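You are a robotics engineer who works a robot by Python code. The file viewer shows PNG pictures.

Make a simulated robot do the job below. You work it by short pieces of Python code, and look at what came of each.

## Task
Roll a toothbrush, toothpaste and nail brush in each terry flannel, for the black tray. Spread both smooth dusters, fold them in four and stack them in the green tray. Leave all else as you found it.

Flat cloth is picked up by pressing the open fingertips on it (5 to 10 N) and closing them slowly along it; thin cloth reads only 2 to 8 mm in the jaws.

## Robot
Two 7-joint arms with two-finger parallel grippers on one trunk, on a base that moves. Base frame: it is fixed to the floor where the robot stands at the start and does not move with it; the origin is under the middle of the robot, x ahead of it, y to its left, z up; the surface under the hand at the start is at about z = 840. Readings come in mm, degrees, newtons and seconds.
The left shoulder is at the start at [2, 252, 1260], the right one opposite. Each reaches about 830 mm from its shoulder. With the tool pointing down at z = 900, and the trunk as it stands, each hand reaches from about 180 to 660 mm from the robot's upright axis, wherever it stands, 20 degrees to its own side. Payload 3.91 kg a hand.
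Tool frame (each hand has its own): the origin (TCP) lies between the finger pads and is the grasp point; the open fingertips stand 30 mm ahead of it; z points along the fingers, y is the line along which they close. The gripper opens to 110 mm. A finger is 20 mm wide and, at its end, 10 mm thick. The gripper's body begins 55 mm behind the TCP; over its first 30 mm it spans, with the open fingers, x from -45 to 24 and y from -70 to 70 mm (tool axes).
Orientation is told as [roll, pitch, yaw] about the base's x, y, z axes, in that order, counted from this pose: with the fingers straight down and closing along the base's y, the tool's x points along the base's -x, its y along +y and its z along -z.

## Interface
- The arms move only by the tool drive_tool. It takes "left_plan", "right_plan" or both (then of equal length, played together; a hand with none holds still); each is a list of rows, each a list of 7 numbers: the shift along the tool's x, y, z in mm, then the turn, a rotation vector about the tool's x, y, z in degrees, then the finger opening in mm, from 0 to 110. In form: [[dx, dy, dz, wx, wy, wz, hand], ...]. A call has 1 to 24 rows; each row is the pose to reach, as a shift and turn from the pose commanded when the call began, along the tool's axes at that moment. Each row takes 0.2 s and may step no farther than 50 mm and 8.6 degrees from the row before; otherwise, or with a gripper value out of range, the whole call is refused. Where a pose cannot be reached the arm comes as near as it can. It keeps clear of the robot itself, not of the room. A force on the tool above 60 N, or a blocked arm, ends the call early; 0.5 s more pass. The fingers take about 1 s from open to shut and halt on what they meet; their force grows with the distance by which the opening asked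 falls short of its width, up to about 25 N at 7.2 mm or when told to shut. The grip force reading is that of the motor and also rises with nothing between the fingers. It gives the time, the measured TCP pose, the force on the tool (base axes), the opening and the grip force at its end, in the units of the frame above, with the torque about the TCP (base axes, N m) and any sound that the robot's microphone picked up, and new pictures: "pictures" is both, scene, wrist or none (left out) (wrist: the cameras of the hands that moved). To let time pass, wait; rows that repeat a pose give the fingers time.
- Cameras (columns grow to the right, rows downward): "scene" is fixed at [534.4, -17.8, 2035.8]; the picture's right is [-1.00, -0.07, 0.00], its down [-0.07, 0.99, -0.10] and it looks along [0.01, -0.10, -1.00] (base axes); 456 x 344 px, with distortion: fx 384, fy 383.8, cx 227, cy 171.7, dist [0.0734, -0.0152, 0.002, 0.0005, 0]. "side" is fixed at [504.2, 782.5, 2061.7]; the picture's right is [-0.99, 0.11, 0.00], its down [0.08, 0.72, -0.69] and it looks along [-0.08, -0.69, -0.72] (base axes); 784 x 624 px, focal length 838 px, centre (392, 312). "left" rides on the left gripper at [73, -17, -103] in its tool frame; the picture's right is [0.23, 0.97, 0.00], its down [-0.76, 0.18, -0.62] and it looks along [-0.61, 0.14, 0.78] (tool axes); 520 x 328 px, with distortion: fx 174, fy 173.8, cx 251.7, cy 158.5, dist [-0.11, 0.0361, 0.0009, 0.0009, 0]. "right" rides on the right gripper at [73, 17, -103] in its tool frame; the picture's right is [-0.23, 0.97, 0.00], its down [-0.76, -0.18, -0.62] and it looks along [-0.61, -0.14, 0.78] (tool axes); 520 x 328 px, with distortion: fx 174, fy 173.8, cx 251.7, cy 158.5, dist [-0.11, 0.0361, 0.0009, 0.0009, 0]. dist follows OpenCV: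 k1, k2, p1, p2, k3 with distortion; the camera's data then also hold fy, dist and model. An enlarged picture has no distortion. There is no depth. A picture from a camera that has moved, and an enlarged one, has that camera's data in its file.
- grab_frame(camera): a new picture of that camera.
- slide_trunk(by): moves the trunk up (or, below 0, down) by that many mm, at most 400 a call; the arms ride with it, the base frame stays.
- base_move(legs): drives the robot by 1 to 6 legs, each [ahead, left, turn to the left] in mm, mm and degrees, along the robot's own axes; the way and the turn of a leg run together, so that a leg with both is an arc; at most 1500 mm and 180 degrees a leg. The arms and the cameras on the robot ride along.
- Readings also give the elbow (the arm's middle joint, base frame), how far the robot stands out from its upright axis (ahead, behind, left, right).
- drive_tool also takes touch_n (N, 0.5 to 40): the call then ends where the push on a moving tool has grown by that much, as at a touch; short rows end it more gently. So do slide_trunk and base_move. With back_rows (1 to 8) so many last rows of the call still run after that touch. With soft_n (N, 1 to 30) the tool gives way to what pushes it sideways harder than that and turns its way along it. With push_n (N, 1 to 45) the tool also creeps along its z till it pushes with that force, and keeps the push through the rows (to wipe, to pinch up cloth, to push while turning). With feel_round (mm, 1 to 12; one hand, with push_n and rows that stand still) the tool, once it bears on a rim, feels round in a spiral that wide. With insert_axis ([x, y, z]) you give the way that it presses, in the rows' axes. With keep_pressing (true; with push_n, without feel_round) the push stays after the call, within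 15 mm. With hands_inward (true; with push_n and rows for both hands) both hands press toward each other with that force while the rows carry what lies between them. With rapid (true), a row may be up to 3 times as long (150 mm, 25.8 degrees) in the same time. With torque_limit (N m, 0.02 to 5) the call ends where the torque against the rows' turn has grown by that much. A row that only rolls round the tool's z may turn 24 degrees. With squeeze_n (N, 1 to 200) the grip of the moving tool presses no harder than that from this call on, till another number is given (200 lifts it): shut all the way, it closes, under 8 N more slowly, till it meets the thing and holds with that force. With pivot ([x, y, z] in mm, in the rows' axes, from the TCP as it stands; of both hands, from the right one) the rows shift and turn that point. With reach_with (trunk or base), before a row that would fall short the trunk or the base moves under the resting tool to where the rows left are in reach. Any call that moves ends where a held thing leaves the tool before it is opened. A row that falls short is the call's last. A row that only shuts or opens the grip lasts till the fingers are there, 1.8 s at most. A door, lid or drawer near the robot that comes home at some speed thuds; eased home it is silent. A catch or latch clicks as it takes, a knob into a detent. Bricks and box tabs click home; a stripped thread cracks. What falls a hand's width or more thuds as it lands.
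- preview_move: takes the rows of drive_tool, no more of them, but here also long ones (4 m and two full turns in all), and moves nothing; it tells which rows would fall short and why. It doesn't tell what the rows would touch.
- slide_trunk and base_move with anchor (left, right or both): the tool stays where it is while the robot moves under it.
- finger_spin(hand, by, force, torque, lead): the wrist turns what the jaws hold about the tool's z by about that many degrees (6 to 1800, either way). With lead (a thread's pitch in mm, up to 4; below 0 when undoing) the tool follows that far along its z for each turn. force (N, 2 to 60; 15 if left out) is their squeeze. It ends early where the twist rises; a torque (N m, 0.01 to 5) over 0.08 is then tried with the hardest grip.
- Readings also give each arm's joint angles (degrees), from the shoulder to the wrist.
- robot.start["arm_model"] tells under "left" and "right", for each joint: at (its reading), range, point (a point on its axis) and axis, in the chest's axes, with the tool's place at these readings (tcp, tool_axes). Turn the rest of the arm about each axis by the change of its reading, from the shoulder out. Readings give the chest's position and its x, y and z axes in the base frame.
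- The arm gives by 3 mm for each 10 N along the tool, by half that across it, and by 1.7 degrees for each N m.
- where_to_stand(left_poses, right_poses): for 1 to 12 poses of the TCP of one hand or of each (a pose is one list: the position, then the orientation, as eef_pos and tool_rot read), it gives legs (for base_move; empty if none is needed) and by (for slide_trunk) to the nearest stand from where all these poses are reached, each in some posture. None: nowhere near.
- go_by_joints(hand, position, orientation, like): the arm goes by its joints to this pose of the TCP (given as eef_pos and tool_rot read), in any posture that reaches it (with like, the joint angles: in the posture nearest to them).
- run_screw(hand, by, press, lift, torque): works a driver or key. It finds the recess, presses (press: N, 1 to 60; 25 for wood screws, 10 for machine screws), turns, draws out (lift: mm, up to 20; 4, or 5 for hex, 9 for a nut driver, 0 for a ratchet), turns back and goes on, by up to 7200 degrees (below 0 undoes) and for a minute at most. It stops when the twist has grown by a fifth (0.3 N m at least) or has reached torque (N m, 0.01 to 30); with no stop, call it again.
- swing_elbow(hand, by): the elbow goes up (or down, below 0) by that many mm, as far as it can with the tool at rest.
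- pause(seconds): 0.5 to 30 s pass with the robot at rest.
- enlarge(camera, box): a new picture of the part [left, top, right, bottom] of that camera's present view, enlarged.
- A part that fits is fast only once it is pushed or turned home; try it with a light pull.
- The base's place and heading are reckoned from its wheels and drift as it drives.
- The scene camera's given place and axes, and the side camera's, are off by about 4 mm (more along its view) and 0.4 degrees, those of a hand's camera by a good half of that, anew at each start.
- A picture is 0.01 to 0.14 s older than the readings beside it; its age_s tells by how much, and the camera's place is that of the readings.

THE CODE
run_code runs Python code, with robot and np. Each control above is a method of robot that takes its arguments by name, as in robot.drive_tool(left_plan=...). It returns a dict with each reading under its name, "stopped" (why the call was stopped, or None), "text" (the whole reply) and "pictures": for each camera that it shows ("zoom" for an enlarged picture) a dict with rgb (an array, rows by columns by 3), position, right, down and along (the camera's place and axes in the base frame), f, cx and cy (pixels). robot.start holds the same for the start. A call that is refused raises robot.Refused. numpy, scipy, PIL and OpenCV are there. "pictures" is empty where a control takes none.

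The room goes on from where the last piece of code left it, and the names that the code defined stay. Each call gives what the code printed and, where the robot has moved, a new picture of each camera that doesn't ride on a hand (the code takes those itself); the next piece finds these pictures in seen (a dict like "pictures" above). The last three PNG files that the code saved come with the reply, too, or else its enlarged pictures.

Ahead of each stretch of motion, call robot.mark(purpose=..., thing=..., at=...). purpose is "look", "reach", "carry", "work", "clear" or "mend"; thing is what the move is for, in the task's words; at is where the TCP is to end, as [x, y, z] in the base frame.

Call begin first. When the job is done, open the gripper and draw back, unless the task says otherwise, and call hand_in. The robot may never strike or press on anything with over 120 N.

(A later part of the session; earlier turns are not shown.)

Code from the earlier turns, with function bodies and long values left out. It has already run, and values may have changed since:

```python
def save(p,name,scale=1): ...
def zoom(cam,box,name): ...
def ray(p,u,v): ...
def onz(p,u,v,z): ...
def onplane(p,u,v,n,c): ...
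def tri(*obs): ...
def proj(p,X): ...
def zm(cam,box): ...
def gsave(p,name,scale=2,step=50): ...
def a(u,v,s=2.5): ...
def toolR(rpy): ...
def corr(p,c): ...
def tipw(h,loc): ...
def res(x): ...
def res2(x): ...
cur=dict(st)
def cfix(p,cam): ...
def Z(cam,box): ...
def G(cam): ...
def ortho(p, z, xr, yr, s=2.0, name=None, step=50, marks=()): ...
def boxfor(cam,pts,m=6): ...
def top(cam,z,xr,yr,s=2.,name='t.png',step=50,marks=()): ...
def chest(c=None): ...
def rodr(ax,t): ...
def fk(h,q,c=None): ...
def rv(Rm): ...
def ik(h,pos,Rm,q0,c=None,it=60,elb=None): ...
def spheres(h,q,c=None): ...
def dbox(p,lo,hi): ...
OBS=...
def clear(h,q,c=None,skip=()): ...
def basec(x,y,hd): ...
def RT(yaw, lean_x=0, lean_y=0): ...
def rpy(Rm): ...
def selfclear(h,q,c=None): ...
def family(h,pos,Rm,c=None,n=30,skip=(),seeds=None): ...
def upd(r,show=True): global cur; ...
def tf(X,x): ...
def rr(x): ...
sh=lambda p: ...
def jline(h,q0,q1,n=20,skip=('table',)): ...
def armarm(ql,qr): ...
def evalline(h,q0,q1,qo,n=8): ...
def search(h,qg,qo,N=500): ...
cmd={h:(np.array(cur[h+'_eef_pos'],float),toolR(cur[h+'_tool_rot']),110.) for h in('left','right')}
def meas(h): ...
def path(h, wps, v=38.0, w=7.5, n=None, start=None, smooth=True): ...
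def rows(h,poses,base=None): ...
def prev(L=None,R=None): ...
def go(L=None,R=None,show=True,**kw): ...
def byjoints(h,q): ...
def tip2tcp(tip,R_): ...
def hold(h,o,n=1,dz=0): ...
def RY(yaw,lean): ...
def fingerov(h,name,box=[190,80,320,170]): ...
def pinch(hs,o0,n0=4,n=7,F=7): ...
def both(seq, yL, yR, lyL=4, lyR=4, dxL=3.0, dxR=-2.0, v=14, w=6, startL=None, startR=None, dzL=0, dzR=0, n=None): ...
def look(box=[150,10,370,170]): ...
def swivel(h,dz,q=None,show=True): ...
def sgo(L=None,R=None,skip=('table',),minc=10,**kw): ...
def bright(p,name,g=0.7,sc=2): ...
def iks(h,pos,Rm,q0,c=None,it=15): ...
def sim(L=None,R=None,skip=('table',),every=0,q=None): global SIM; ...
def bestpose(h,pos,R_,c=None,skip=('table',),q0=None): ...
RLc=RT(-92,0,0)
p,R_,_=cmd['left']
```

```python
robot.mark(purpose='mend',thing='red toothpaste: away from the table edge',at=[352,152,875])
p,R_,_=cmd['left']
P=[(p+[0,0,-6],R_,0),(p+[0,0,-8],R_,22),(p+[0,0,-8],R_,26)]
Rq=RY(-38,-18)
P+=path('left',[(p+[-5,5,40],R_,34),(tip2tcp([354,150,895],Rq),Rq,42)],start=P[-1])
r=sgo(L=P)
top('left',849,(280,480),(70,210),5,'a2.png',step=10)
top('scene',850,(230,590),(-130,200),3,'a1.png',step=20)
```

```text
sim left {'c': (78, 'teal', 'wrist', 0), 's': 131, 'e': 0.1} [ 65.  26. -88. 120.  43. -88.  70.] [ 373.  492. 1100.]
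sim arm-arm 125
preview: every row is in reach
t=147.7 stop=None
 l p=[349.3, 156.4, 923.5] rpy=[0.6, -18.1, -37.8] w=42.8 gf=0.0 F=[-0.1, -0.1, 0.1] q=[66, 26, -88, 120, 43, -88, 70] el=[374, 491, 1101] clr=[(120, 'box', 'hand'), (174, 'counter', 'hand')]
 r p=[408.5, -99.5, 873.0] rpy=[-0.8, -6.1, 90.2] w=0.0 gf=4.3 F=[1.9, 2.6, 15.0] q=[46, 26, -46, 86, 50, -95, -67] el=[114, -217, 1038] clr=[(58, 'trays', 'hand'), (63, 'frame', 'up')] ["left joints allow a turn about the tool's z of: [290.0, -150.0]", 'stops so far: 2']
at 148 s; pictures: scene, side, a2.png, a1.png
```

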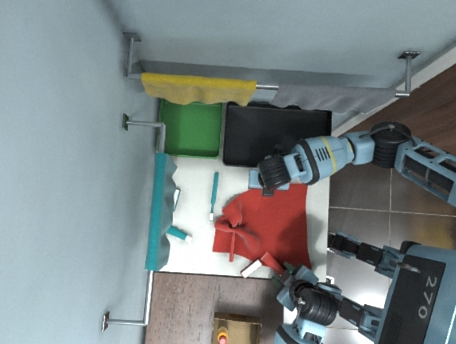

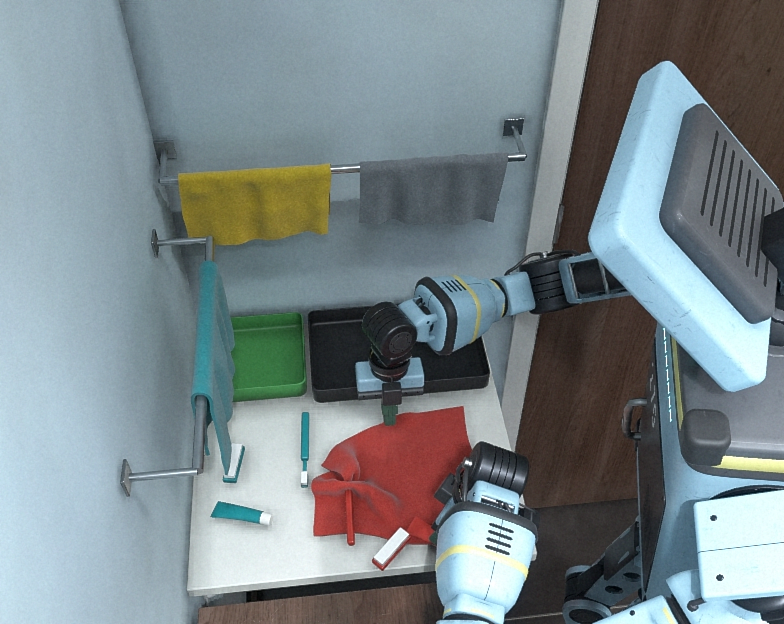

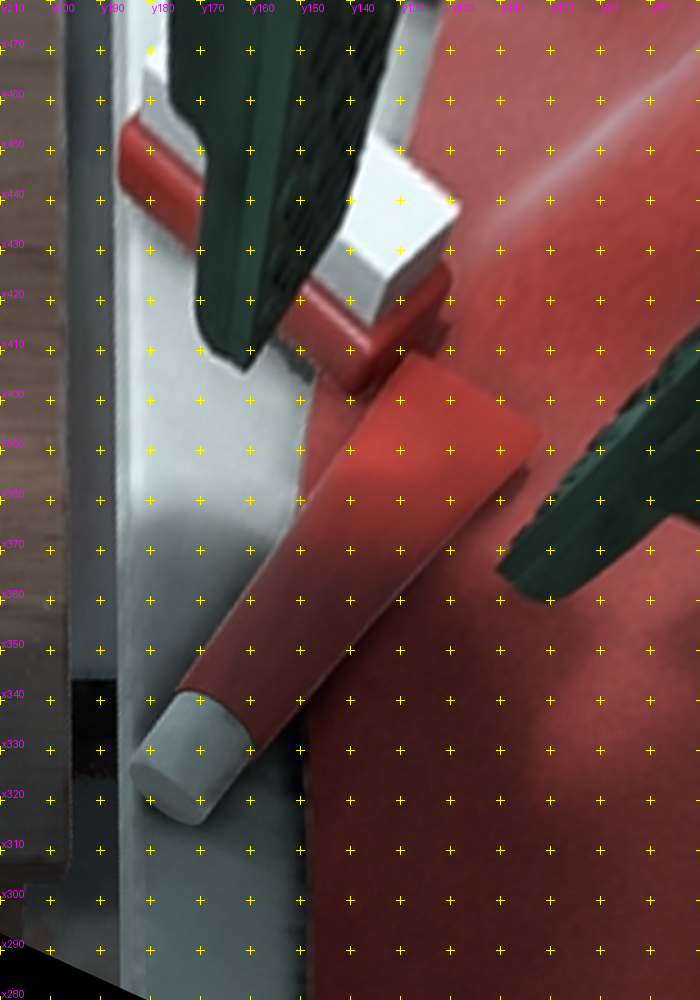

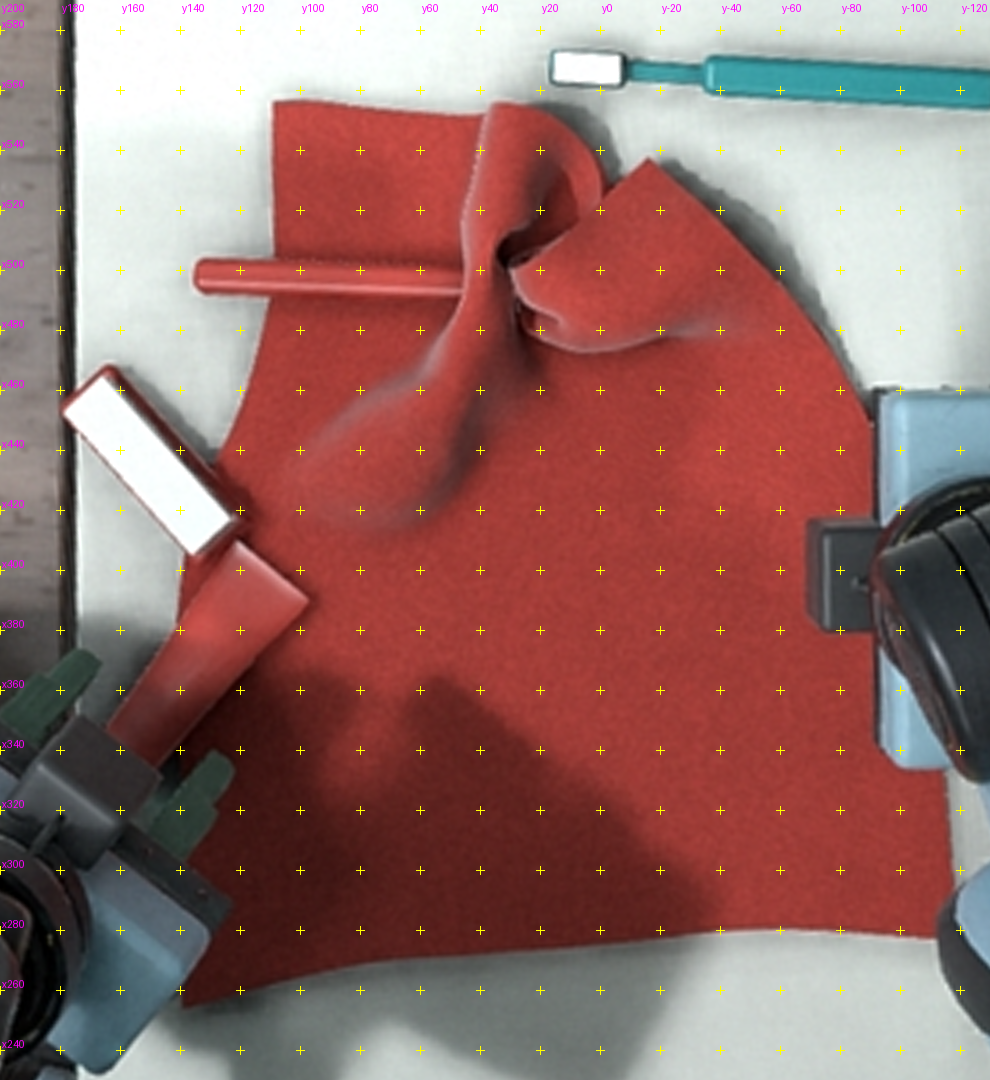

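```python
P=path('left',[(tip2tcp([350,155,870],Rq),Rq,40),(tip2tcp([351,154,848],Rq),Rq,40)],v=13); P+=[P[-1]]
r=go(L=P,show=False); r=go(L=hold('left',0,1),squeeze_n=12)
if 18<cur['left_width']<28:
    Rq2=RY(0,-18)
    P=path('left',[(tip2tcp([351,154,885],Rq),Rq,0),(tip2tcp([500,145,905],RY(-15,-18)),RY(-15,-18),0),(tip2tcp([600,150,875],Rq2),Rq2,0)],v=36)
    P+=path('left',[(tip2tcp([606,150,849],Rq2),Rq2,0)],v=9,start=P[-1])
    r=sgo(L=P)
    top('scene',850,(400,700),(-30,200),3,'a1.png',step=20)
```

```text
t=150.4 stop=None
 l p=[346.7, 161.1, 876.1] rpy=[0.7, -18.0, -37.6] w=23.5 gf=11.6 F=[-0.1, -0.7, 0.9] q=[62, 26, -92, 116, 37, -83, 70] el=[363, 495, 1082] clr=[(92, 'box', 'hand'), (128, 'counter', 'hand')]
 r p=[408.5, -99.5, 873.0] rpy=[-0.9, -6.1, 90.2] w=0.0 gf=4.4 F=[1.8, 2.6, 14.8] q=[47, 27, -46, 86, 50, -95, -67] el=[114, -218, 1038] clr=[(58, 'trays', 'hand'), (63, 'frame', 'up')] ["left joints allow a turn about the tool's z of: [290.0, -150.0]", 'stops so far: 2']
sim left {'c': (41, 'teal', 'wrist', 11), 's': 129, 'e': 0.1} [ 70.  12. -79.  61.  48. -74.  68.] [ 381.  410. 1115.]
sim arm-arm 151
preview: every row is in reach
t=153.3 stop=None
 l p=[598.7, 153.5, 878.9] rpy=[0.7, -18.4, 0.5] w=23.5 gf=11.1 F=[-0.2, 0.0, 0.0] q=[69, 12, -77, 61, 46, -75, 68] el=[380, 409, 1113] clr=[(41, 'teal', 'wrist'), (94, 'box', 'hand')]
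 r p=[408.6, -99.6, 873.0] rpy=[-0.7, -6.1, 90.2] w=0.0 gf=4.5 F=[-0.3, 2.9, 15.1] q=[47, 26, -46, 86, 50, -95, -67] el=[115, -217, 1039] clr=[(58, 'trays', 'hand'), (64, 'frame', 'up')] ["left joints allow a turn about the tool's z of: [250.0, -140.0]", 'stops so far: 2']
at 153 s; pictures: scene, side, a1.png
```

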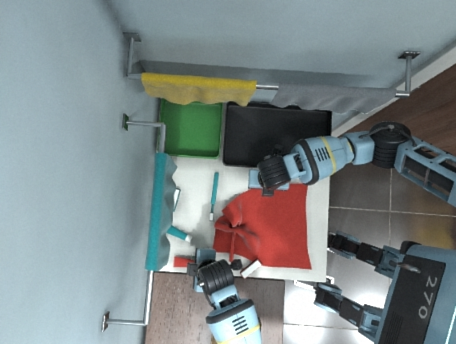

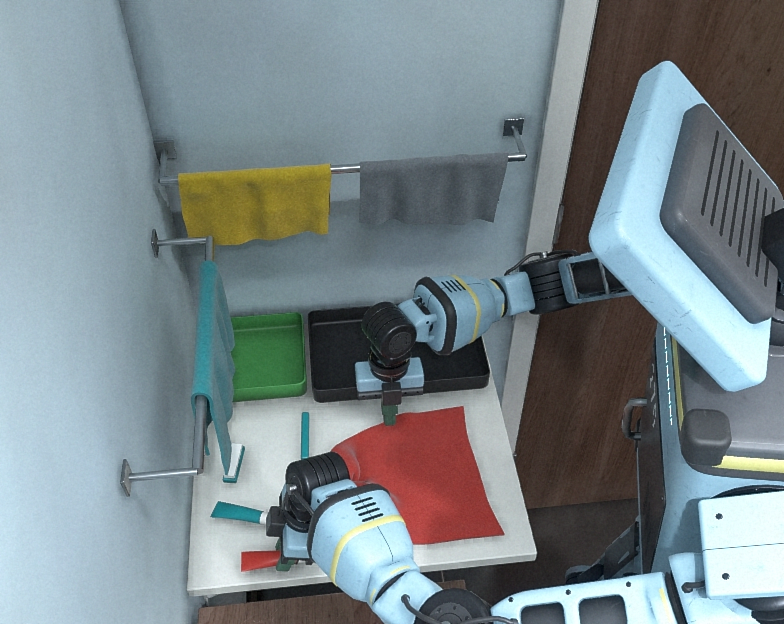

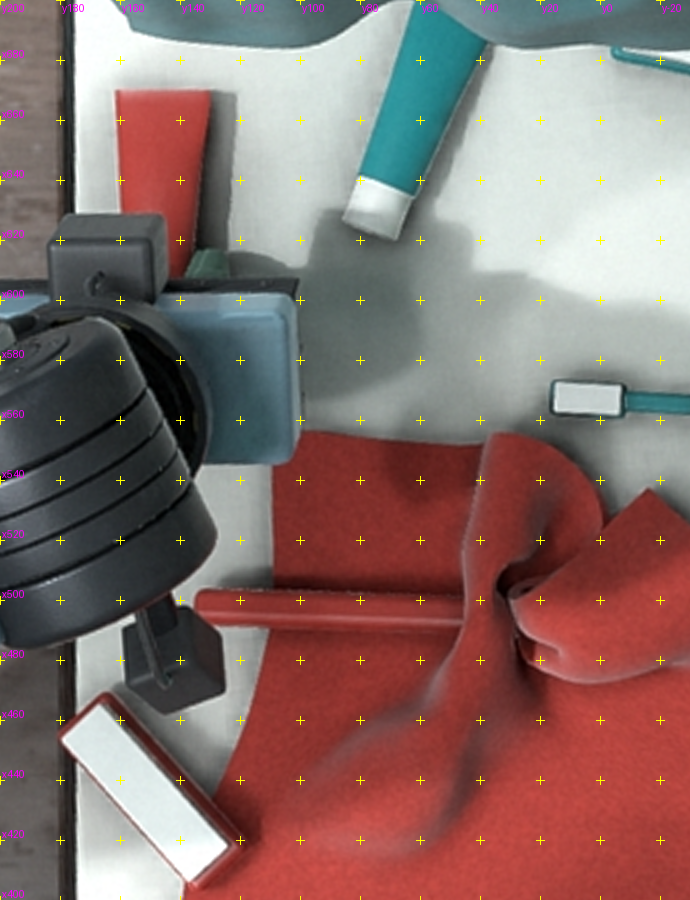

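```python
robot.mark(purpose='mend',thing='red nail brush: away from the table edge',at=[447,164,875])
p,R_,_=cmd['left']
P=[(p+[0,0,-1.5],R_,0),(p+[0,0,-1.5],R_,34),(p+[0,0,-1.5],R_,36)]
Rq=RY(-139,-25)
P+=path('left',[(p+[-8,0,40],R_,40),(tip2tcp([500,160,905],RY(-70,-20)),RY(-70,-20),42),(tip2tcp([438,157,888],Rq),Rq,42)],start=P[-1])
r=sgo(L=P)
top('left',860,(380,500),(100,210),6,'a2.png',step=10)
```

```text
sim left {'c': (41, 'teal', 'wrist', 0), 's': 154, 'e': 0} [ 72.  28. -83.  84.  92. -74. -72.] [ 388.  498. 1135.]
sim arm-arm 163
preview: every row is in reach
t=158.6 stop=None
 l p=[449.6, 167.3, 916.0] rpy=[-0.3, -24.2, -138.5] w=42.5 gf=0.1 F=[-0.1, -0.2, -0.3] q=[72, 28, -84, 84, 92, -74, -71] el=[390, 498, 1137] clr=[(69, 'box', 'hand'), (96, 'teal', 'wrist')]
 r p=[408.6, -99.6, 873.0] rpy=[-0.7, -6.1, 90.2] w=0.0 gf=4.5 F=[-0.1, 2.4, 14.4] q=[47, 26, -46, 86, 50, -95, -67] el=[115, -217, 1038] clr=[(58, 'trays', 'hand'), (64, 'frame', 'up')] ["left joints allow a turn about the tool's z of: [100.0, -240.0]", 'stops so far: 2']
at 159 s; pictures: scene, side, a2.png
```

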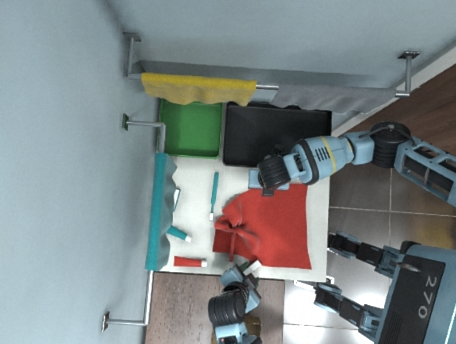

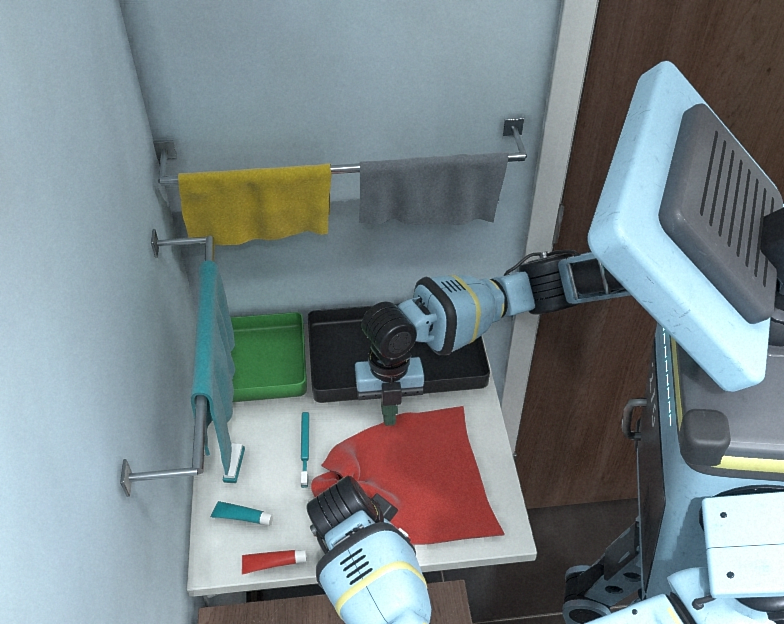

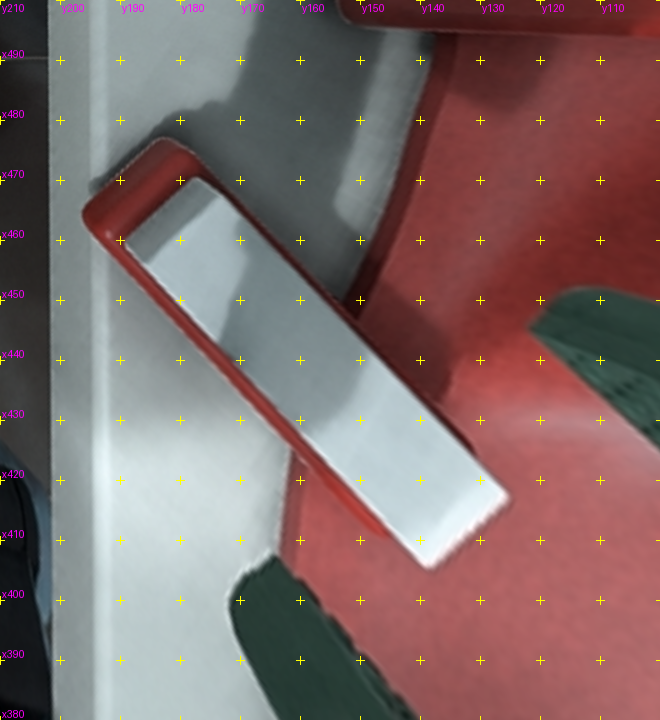

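```python
Rq=RY(-137,-25)
P=path('left',[(tip2tcp([439,157,850],Rq),Rq,40)],v=13); P+=[P[-1]]
r=go(L=P,show=False); r=go(L=hold('left',0,1),squeeze_n=12)
if 18<cur['left_width']<28:
    Rq2=RY(-90,-25)
    P=path('left',[(tip2tcp([440,155,895],Rq),Rq,0),(tip2tcp([560,90,905],RY(-100,-25)),RY(-100,-25),0),(tip2tcp([590,72,875],Rq2),Rq2,0)],v=36)
    P+=path('left',[(tip2tcp([591,72,850.5],Rq2),Rq2,0)],v=9,start=P[-1])
    r=sgo(L=P,minc=-10)
    top('scene',850,(400,700),(-130,200),3,'a1.png',step=20)
```

```text
t=161.5 stop=None
 l p=[451.1, 168.3, 877.9] rpy=[-0.2, -24.6, -136.5] w=23.2 gf=11.8 F=[-0.1, -0.4, 0.0] q=[69, 27, -84, 81, 90, -71, -72] el=[383, 495, 1118] clr=[(36, 'box', 'hand'), (98, 'teal', 'wrist')]
 r p=[408.6, -99.6, 873.0] rpy=[-0.7, -6.1, 90.2] w=0.0 gf=4.1 F=[-0.3, 2.5, 15.3] q=[47, 26, -46, 86, 50, -95, -67] el=[115, -217, 1038] clr=[(58, 'trays', 'hand'), (64, 'frame', 'up')] ["left joints allow a turn about the tool's z of: [100.0, -240.0]", 'stops so far: 2']
sim left {'c': (-2, 'teal', 'wrist', 7), 's': 146, 'e': 0.2} [ 73.   7. -79.  41.  87. -59. -46.] [ 381.  377. 1129.]
sim arm-arm 172
preview: every row is in reach
t=164.2 stop=None
 l p=[594.6, 88.5, 878.6] rpy=[0.2, -24.5, -89.4] w=23.0 gf=11.9 F=[-0.1, 0.1, 0.1] q=[73, 7, -80, 42, 87, -59, -46] el=[383, 378, 1131] clr=[(-3, 'teal', 'wrist'), (81, 'box', 'hand')]
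 r p=[408.6, -99.6, 873.0] rpy=[-0.7, -6.1, 90.2] w=0.0 gf=4.3 F=[-0.4, 2.8, 15.0] q=[47, 26, -46, 86, 50, -95, -67] el=[115, -217, 1038] clr=[(58, 'trays', 'hand'), (64, 'frame', 'up')] ["left joints allow a turn about the tool's z of: [120.0, -220.0]", 'stops so far: 2']
at 164 s; pictures: scene, side, a1.png
```

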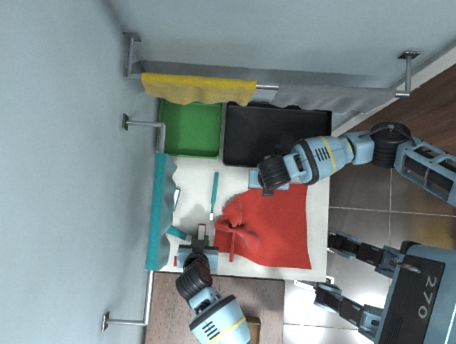

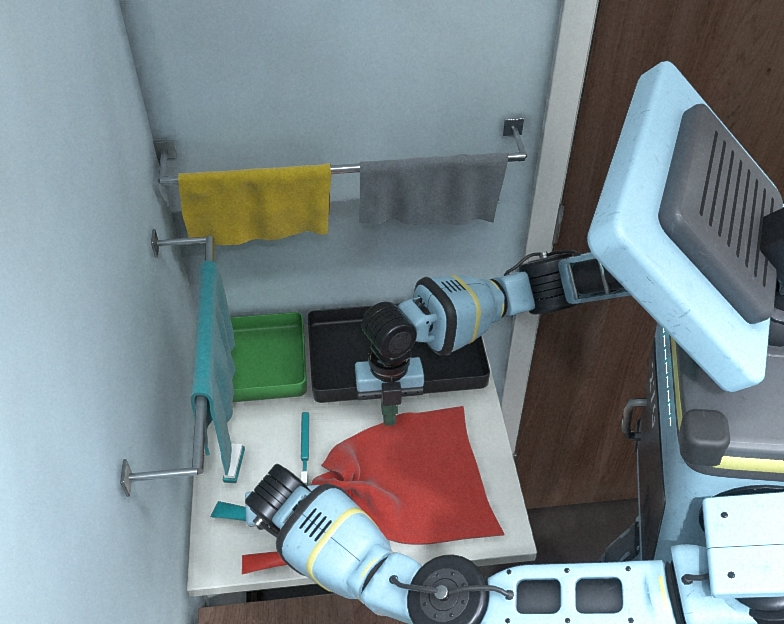

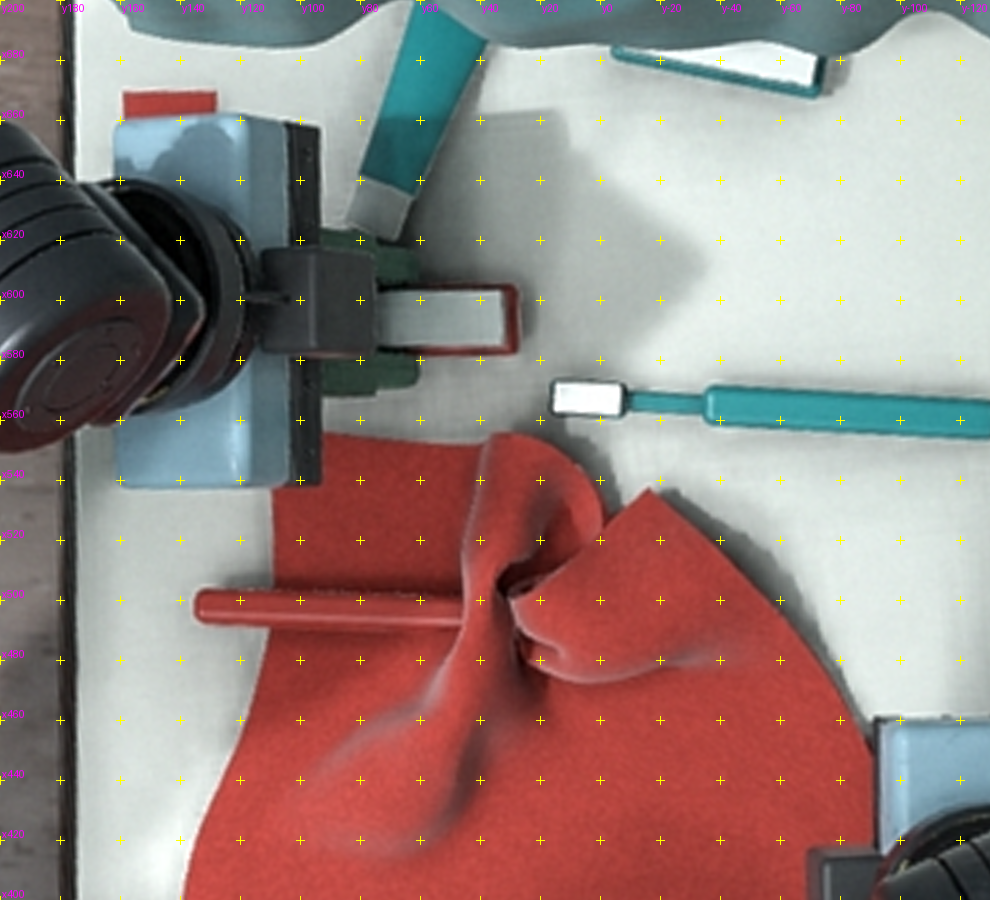

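```python
robot.mark(purpose='mend',thing='red toothbrush: free it from the flannel',at=[499,76,878])
p,R_,_=cmd['left']; cmd['right']=meas('right')+(0.,)
RLd=RT(-90,0,10); RRd=RT(90,-14,-10)
PL=[(p+[-2,0,-1],R_,0),(p+[-4,0,-1],R_,31),(p+[-4,0,-1],R_,32)]
PL+=path('left',[(p+[-8,10,45],R_,32),(tip2tcp([499,74,885],RLd),RLd,28)],start=PL[-1],n=7)
PR=path('right',[(cmd['right'][0]+[0,0,25],cmd['right'][1],0),(tip2tcp([380,0,875],RRd),RRd,0),(tip2tcp([380,5,850],RRd),RRd,0)],n=10)
r=sgo(PL,PR,minc=-10)
top('left',853,(440,560),(0,160),6,'a2.png',step=10)
top('scene',850,(300,620),(-130,200),3,'a1.png',step=20)
```

```text
sim left {'c': (-1, 'teal', 'wrist', 0), 's': 147, 'e': 0.1} [ 79.  11. -90.  70.  77. -71. -15.] [ 396.  398. 1158.]
sim right {'c': (55, 'grey', 'fore', 1), 's': 157, 'e': 0.2} [ 37.  26. -49. 106.  40. -88. -54.] [  75. -201. 1002.]
sim arm-arm 57
preview: every row is in reach
t=166.7 stop=None
 l p=[501.8, 81.7, 914.9] rpy=[0.6, -9.2, -89.4] w=28.0 gf=0.0 F=[-0.2, -0.4, 0.4] q=[79, 11, -90, 70, 76, -72, -14] el=[397, 397, 1159] clr=[(78, 'teal', 'wrist'), (127, 'brail', 'wrist')]
 r p=[371.3, -2.3, 875.2] rpy=[-14.3, -9.5, 92.2] w=0.0 gf=4.1 F=[-0.8, -1.0, 9.5] q=[36, 26, -49, 106, 39, -87, -54] el=[73, -203, 1002] clr=[(78, 'frame', 'up'), (81, 'trays', 'hand')] ["left joints allow a turn about the tool's z of: [150.0, -190.0]", "right joints allow a turn about the tool's z of: [150.0, -170.0]", 'stops so far: 2']
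at 167 s; pictures: scene, side, a2.png, a1.png
```

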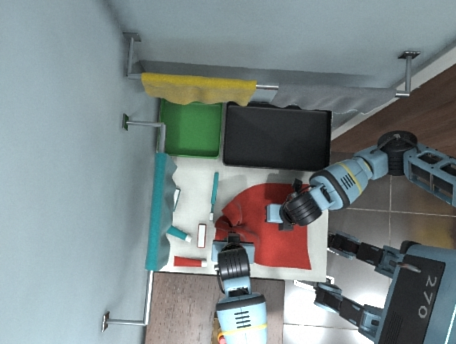

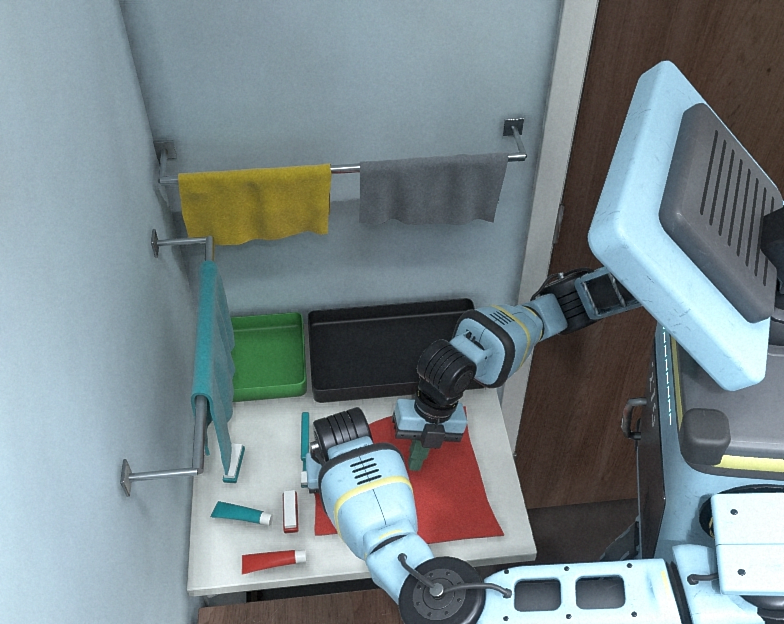

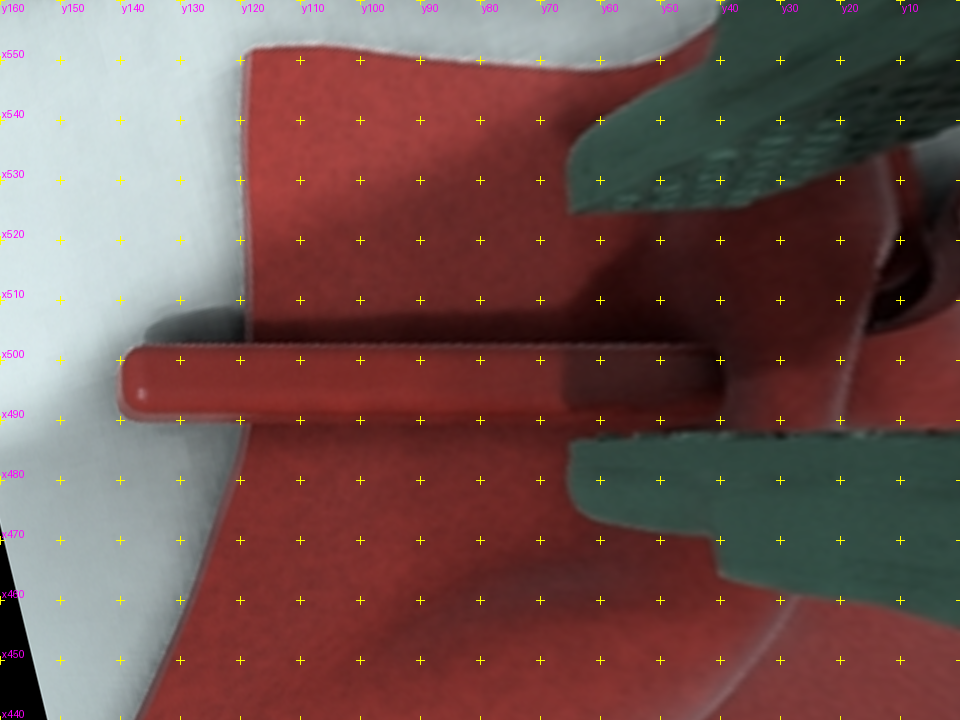

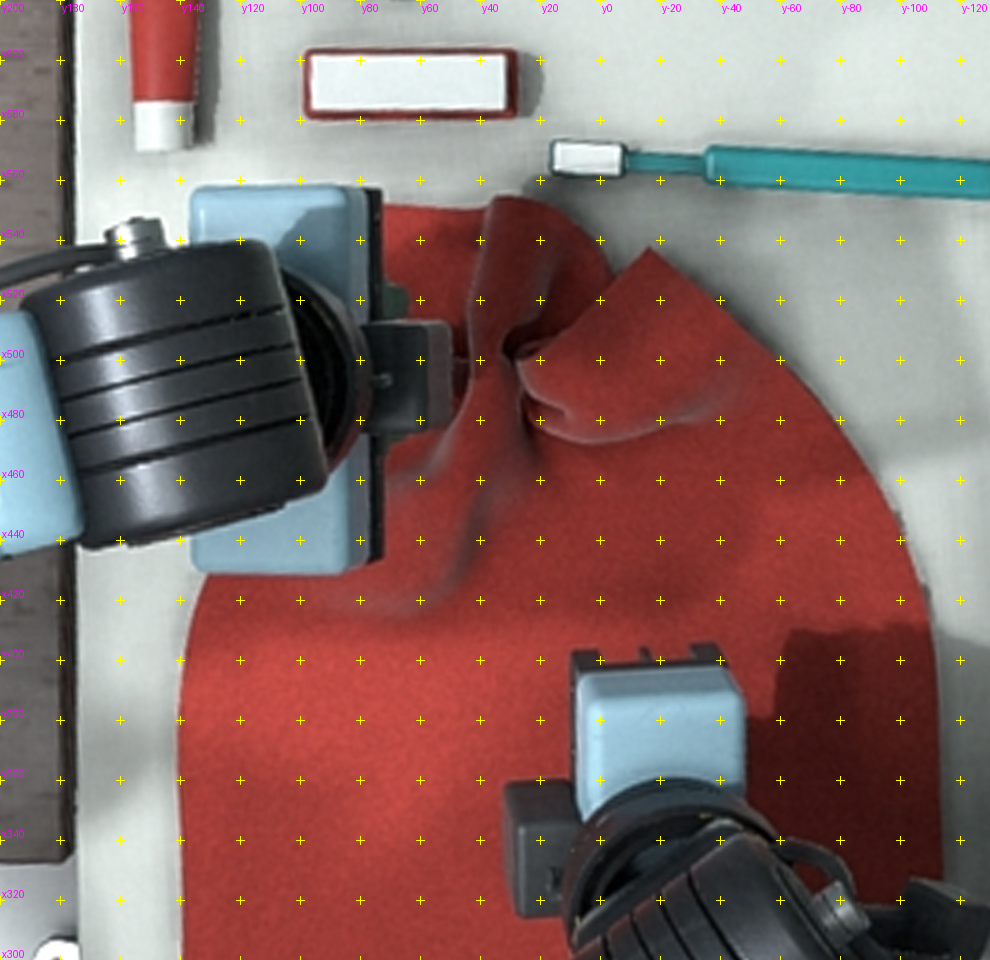

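```python
import inspect
print(cmd['left'][0],cmd['right'][0],meas('left')[0],meas('right')[0])
```

```text
[499.          79.20944533 914.54423259] [ 3.72852603e+02 -2.09445330e-01  8.78666643e+02] [501.8  81.7 914.9] [371.3  -2.3 875.2]
at 167 s; pictures: none, as the robot has not moved
```

```python
p=Z('side',boxfor('side',[[x,y,843] for x in (230,720) for y in (-150,180)]));gsave(p,'a0.png',1.5)
look([120,0,400,200])
print(OBS)
```

```text
{'rwall': ([-900, -900, 0], [900, -356, 2500]), 'bwall': ([754, -900, 0], [900, 1500, 2500]), 'table': ([209, -360, 815], [760, 178, 838]), 'counter': ([325, 188, 0], [760, 1500, 790]), 'box': ([400, 300, 790], [600, 480, 900]), 'trays': ([212, -355, 838], [750, -156, 876]), 'rrail': ([170, -290, 1256], [752, -270, 1276]), 'rrail_s': ([166, -360, 1256], [184, -270, 1276]), 'brail': ([662, -198, 1209], [680, 226, 1228]), 'grey': ([198, -292, 1150], [448, -262, 1276]), 'yellow': ([482, -292, 1140], [720, -255, 1276]), 'teal': ([645, -130, 1052], [690, 128, 1234]), 'frame': ([70, -900, 0], [185, -338, 2500])}
at 167 s; pictures: a0.png, a1.png, a2.png
```

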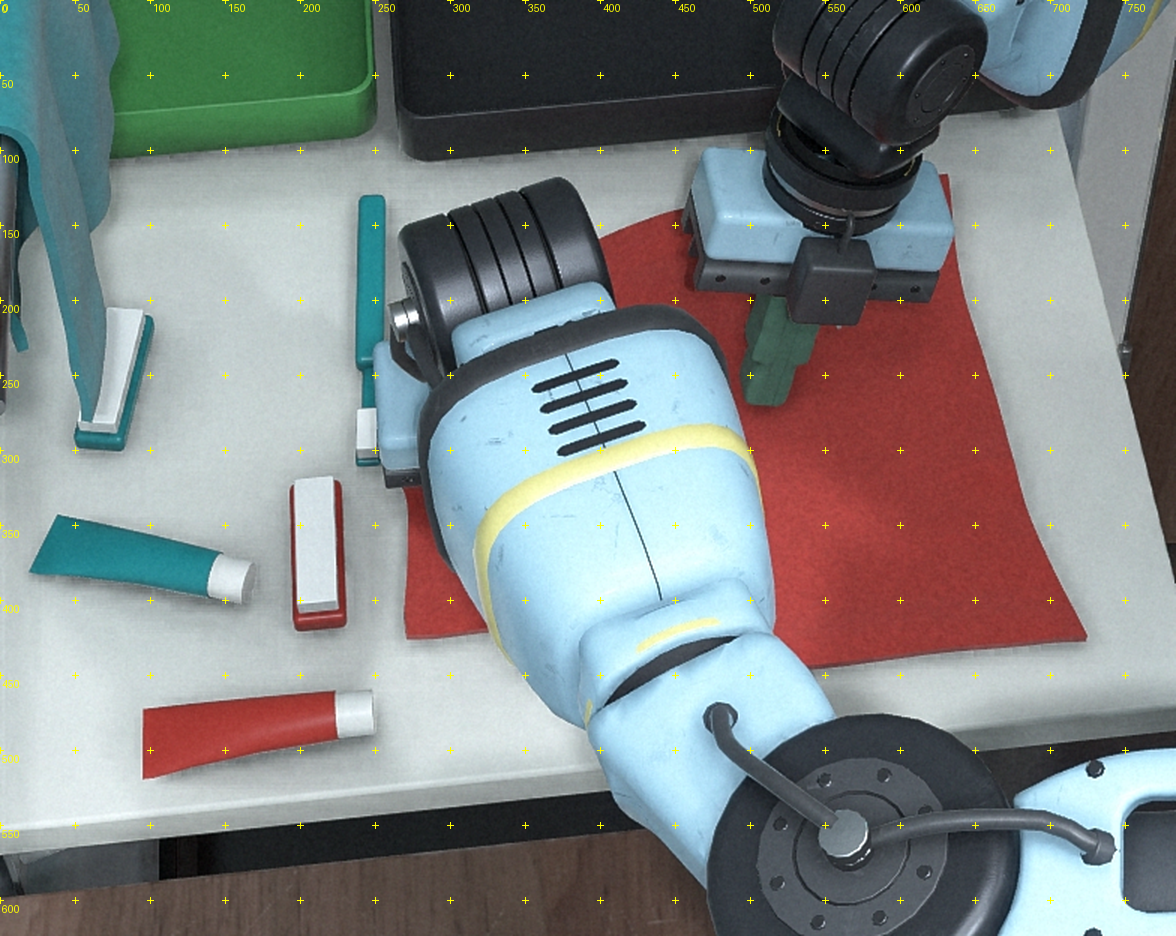

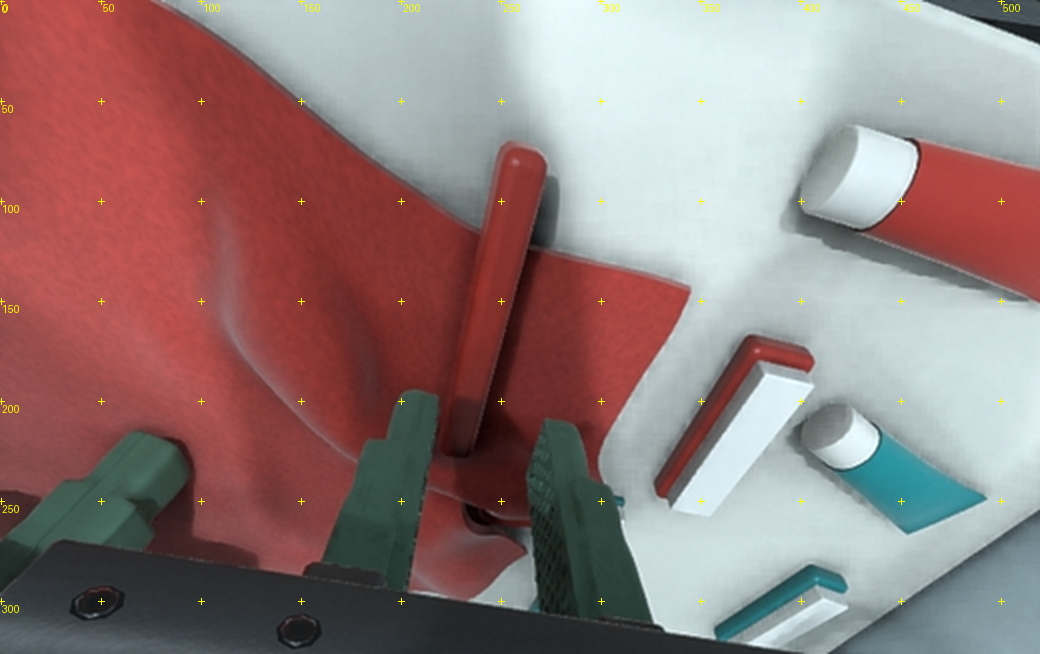

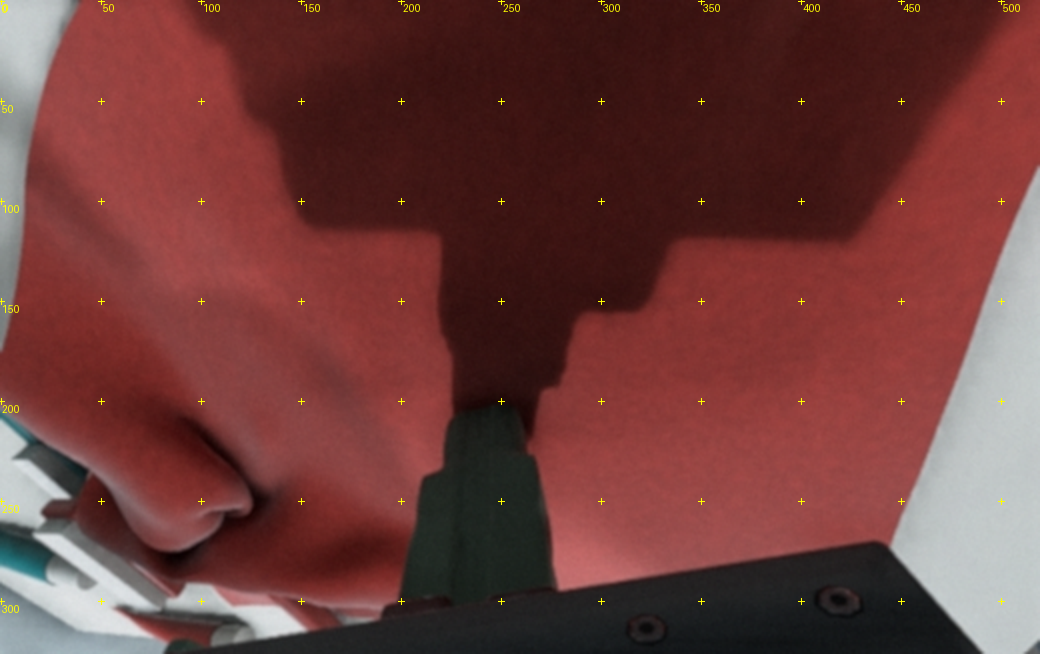

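```python
cmd['right']=meas('right')+(0.,)
cmd['left']=meas('left')+(28.,)
pl=Z('left',[150,10,370,170])
print(RLd.round(2), cmd['left'][1].round(2))
tgt=tip2tcp([496,74,847.5],RLd); print(tgt)
robot.mark(purpose='mend',thing='red toothbrush',at=tgt.round(0).tolist())
sgo(L=path('left',[(tgt,RLd,28)],v=12))
look([150,10,370,170])
```

```text
[[-0.    1.    0.  ]
 [ 0.98  0.   -0.17]
 [-0.17 -0.   -0.98]] [[-0.01  1.    0.01]
 [ 0.99  0.01 -0.16]
 [-0.16  0.01 -0.99]]
[496.          79.20944533 877.04423259]
sim left {'c': (78, 'teal', 'wrist', 0), 's': 155, 'e': 0.1} [ 75.  10. -91.  66.  75. -68. -16.] [ 388.  391. 1139.]
sim arm-arm 53
preview: every row is in reach
t=167.9 stop=None
 l p=[495.7, 78.4, 876.3] rpy=[0.0, -10.1, -89.9] w=28.0 gf=0.0 F=[-0.2, -0.3, 0.0] q=[75, 10, -90, 66, 75, -68, -16] el=[389, 391, 1137] clr=[(82, 'teal', 'wrist'), (120, 'box', 'hand')]
 r p=[371.3, -2.3, 875.2] rpy=[-14.4, -9.4, 92.2] w=0.0 gf=4.4 F=[-0.9, -0.9, 10.3] q=[36, 26, -49, 106, 39, -87, -54] el=[73, -203, 1002] clr=[(77, 'frame', 'up'), (80, 'trays', 'hand')] ["left joints allow a turn about the tool's z of: [150.0, -210.0]", 'stops so far: 2']
at 168 s; pictures: scene, side, a1.png, a2.png
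```

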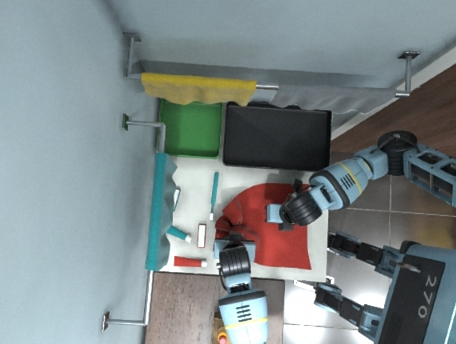

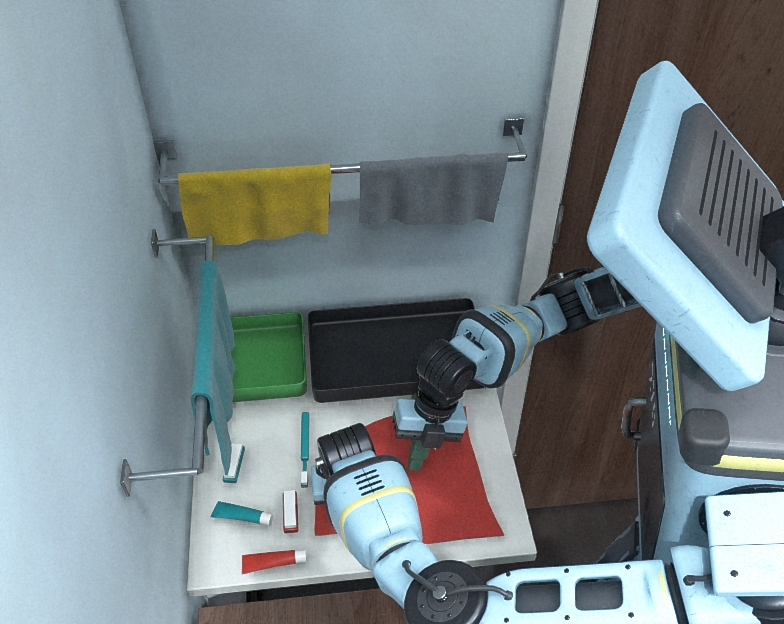

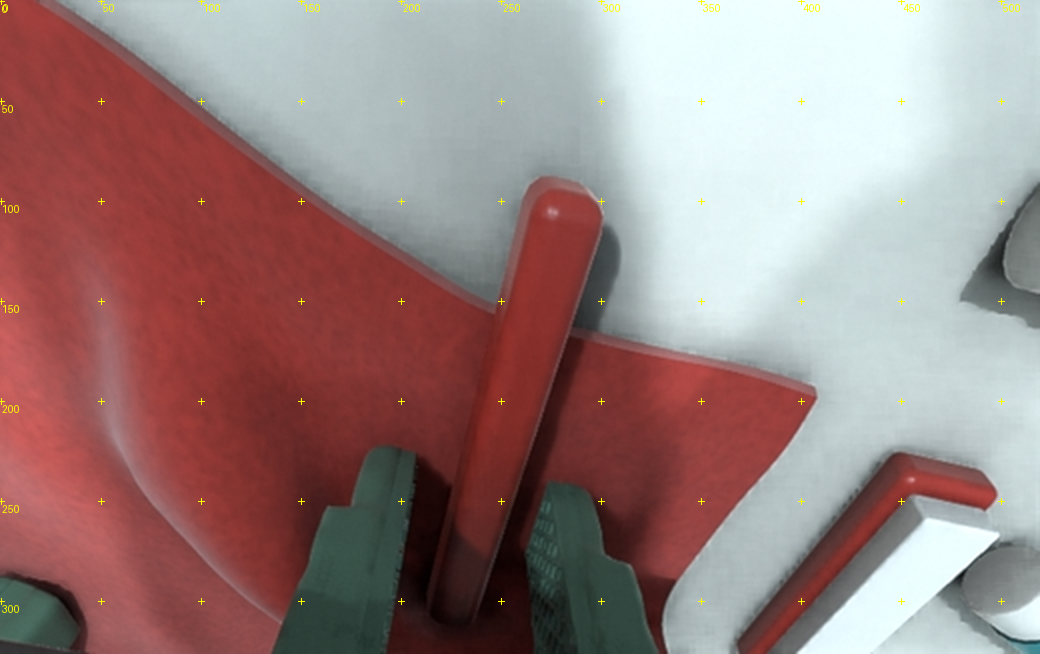

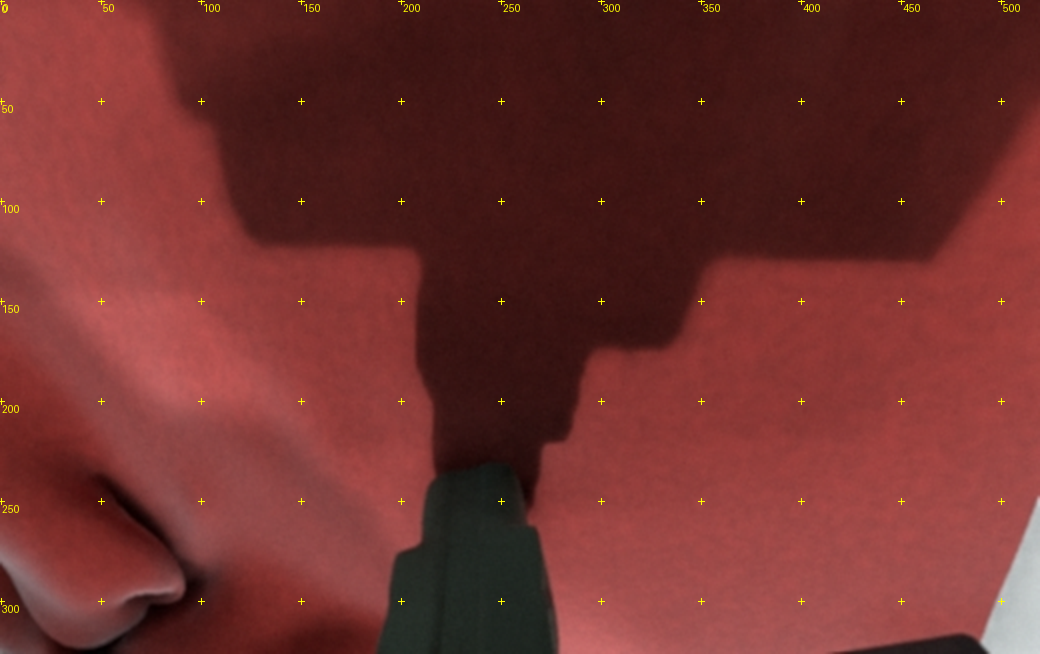

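```python
go(L=hold('left',0,1),squeeze_n=25)
robot.mark(purpose='mend',thing='red toothbrush',at=[505,82,915])
sgo(L=path('left',[(np.array([505,82,915.]),RLd,0)],v=12))
look([130,10,390,200])
p=Z('side',boxfor('side',[[x,y,843] for x in (230,720) for y in (-150,180)]));gsave(p,'a0.png',1.2)
```

```text
t=168.7 stop=None
 l p=[496.5, 78.7, 876.5] rpy=[-0.5, -10.2, -89.8] w=11.0 gf=25.3 F=[-0.3, 0.0, 0.0] q=[75, 10, -90, 66, 75, -68, -17] el=[389, 391, 1137] clr=[(79, 'teal', 'wrist'), (120, 'box', 'hand')]
 r p=[371.3, -2.3, 875.2] rpy=[-14.4, -9.4, 92.2] w=0.0 gf=4.7 F=[-0.5, -0.7, 10.3] q=[36, 26, -49, 106, 39, -87, -54] el=[73, -203, 1002] clr=[(77, 'frame', 'up'), (81, 'trays', 'hand')] ["left joints allow a turn about the tool's z of: [150.0, -210.0]", 'stops so far: 2']
sim left {'c': (72, 'teal', 'wrist', 3), 's': 156, 'e': 0.1} [ 78.  11. -89.  69.  77. -72. -16.] [ 396.  399. 1157.]
sim arm-arm 56
preview: every row is in reach
t=170.7 stop=stopped in row 4 (left hand): the held thing left the tool; the commanded pose is now the measured one
 l p=[505.9, 81.5, 914.7] rpy=[-0.4, -10.2, -89.8] w=0.0 gf=19.1 F=[-0.1, 0.1, 0.2] q=[79, 11, -90, 69, 78, -71, -16] el=[398, 398, 1159] clr=[(70, 'teal', 'wrist'), (121, 'brail', 'wrist')]
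 r p=[371.5, -2.1, 876.2] rpy=[-14.4, -9.4, 92.2] w=0.0 gf=4.1 F=[-0.5, 0.6, 1.6] q=[36, 26, -49, 107, 39, -88, -54] el=[73, -203, 1002] clr=[(77, 'frame', 'up'), (82, 'trays', 'hand')] ["left joints allow a turn about the tool's z of: [150.0, -190.0]", 'stops so far: 2', 'stopped in row 4 (left hand): the held thing left the tool; the commanded pose is now the measured one']
at 171 s; pictures: scene, side, a1.png, a2.png, a0.png
```

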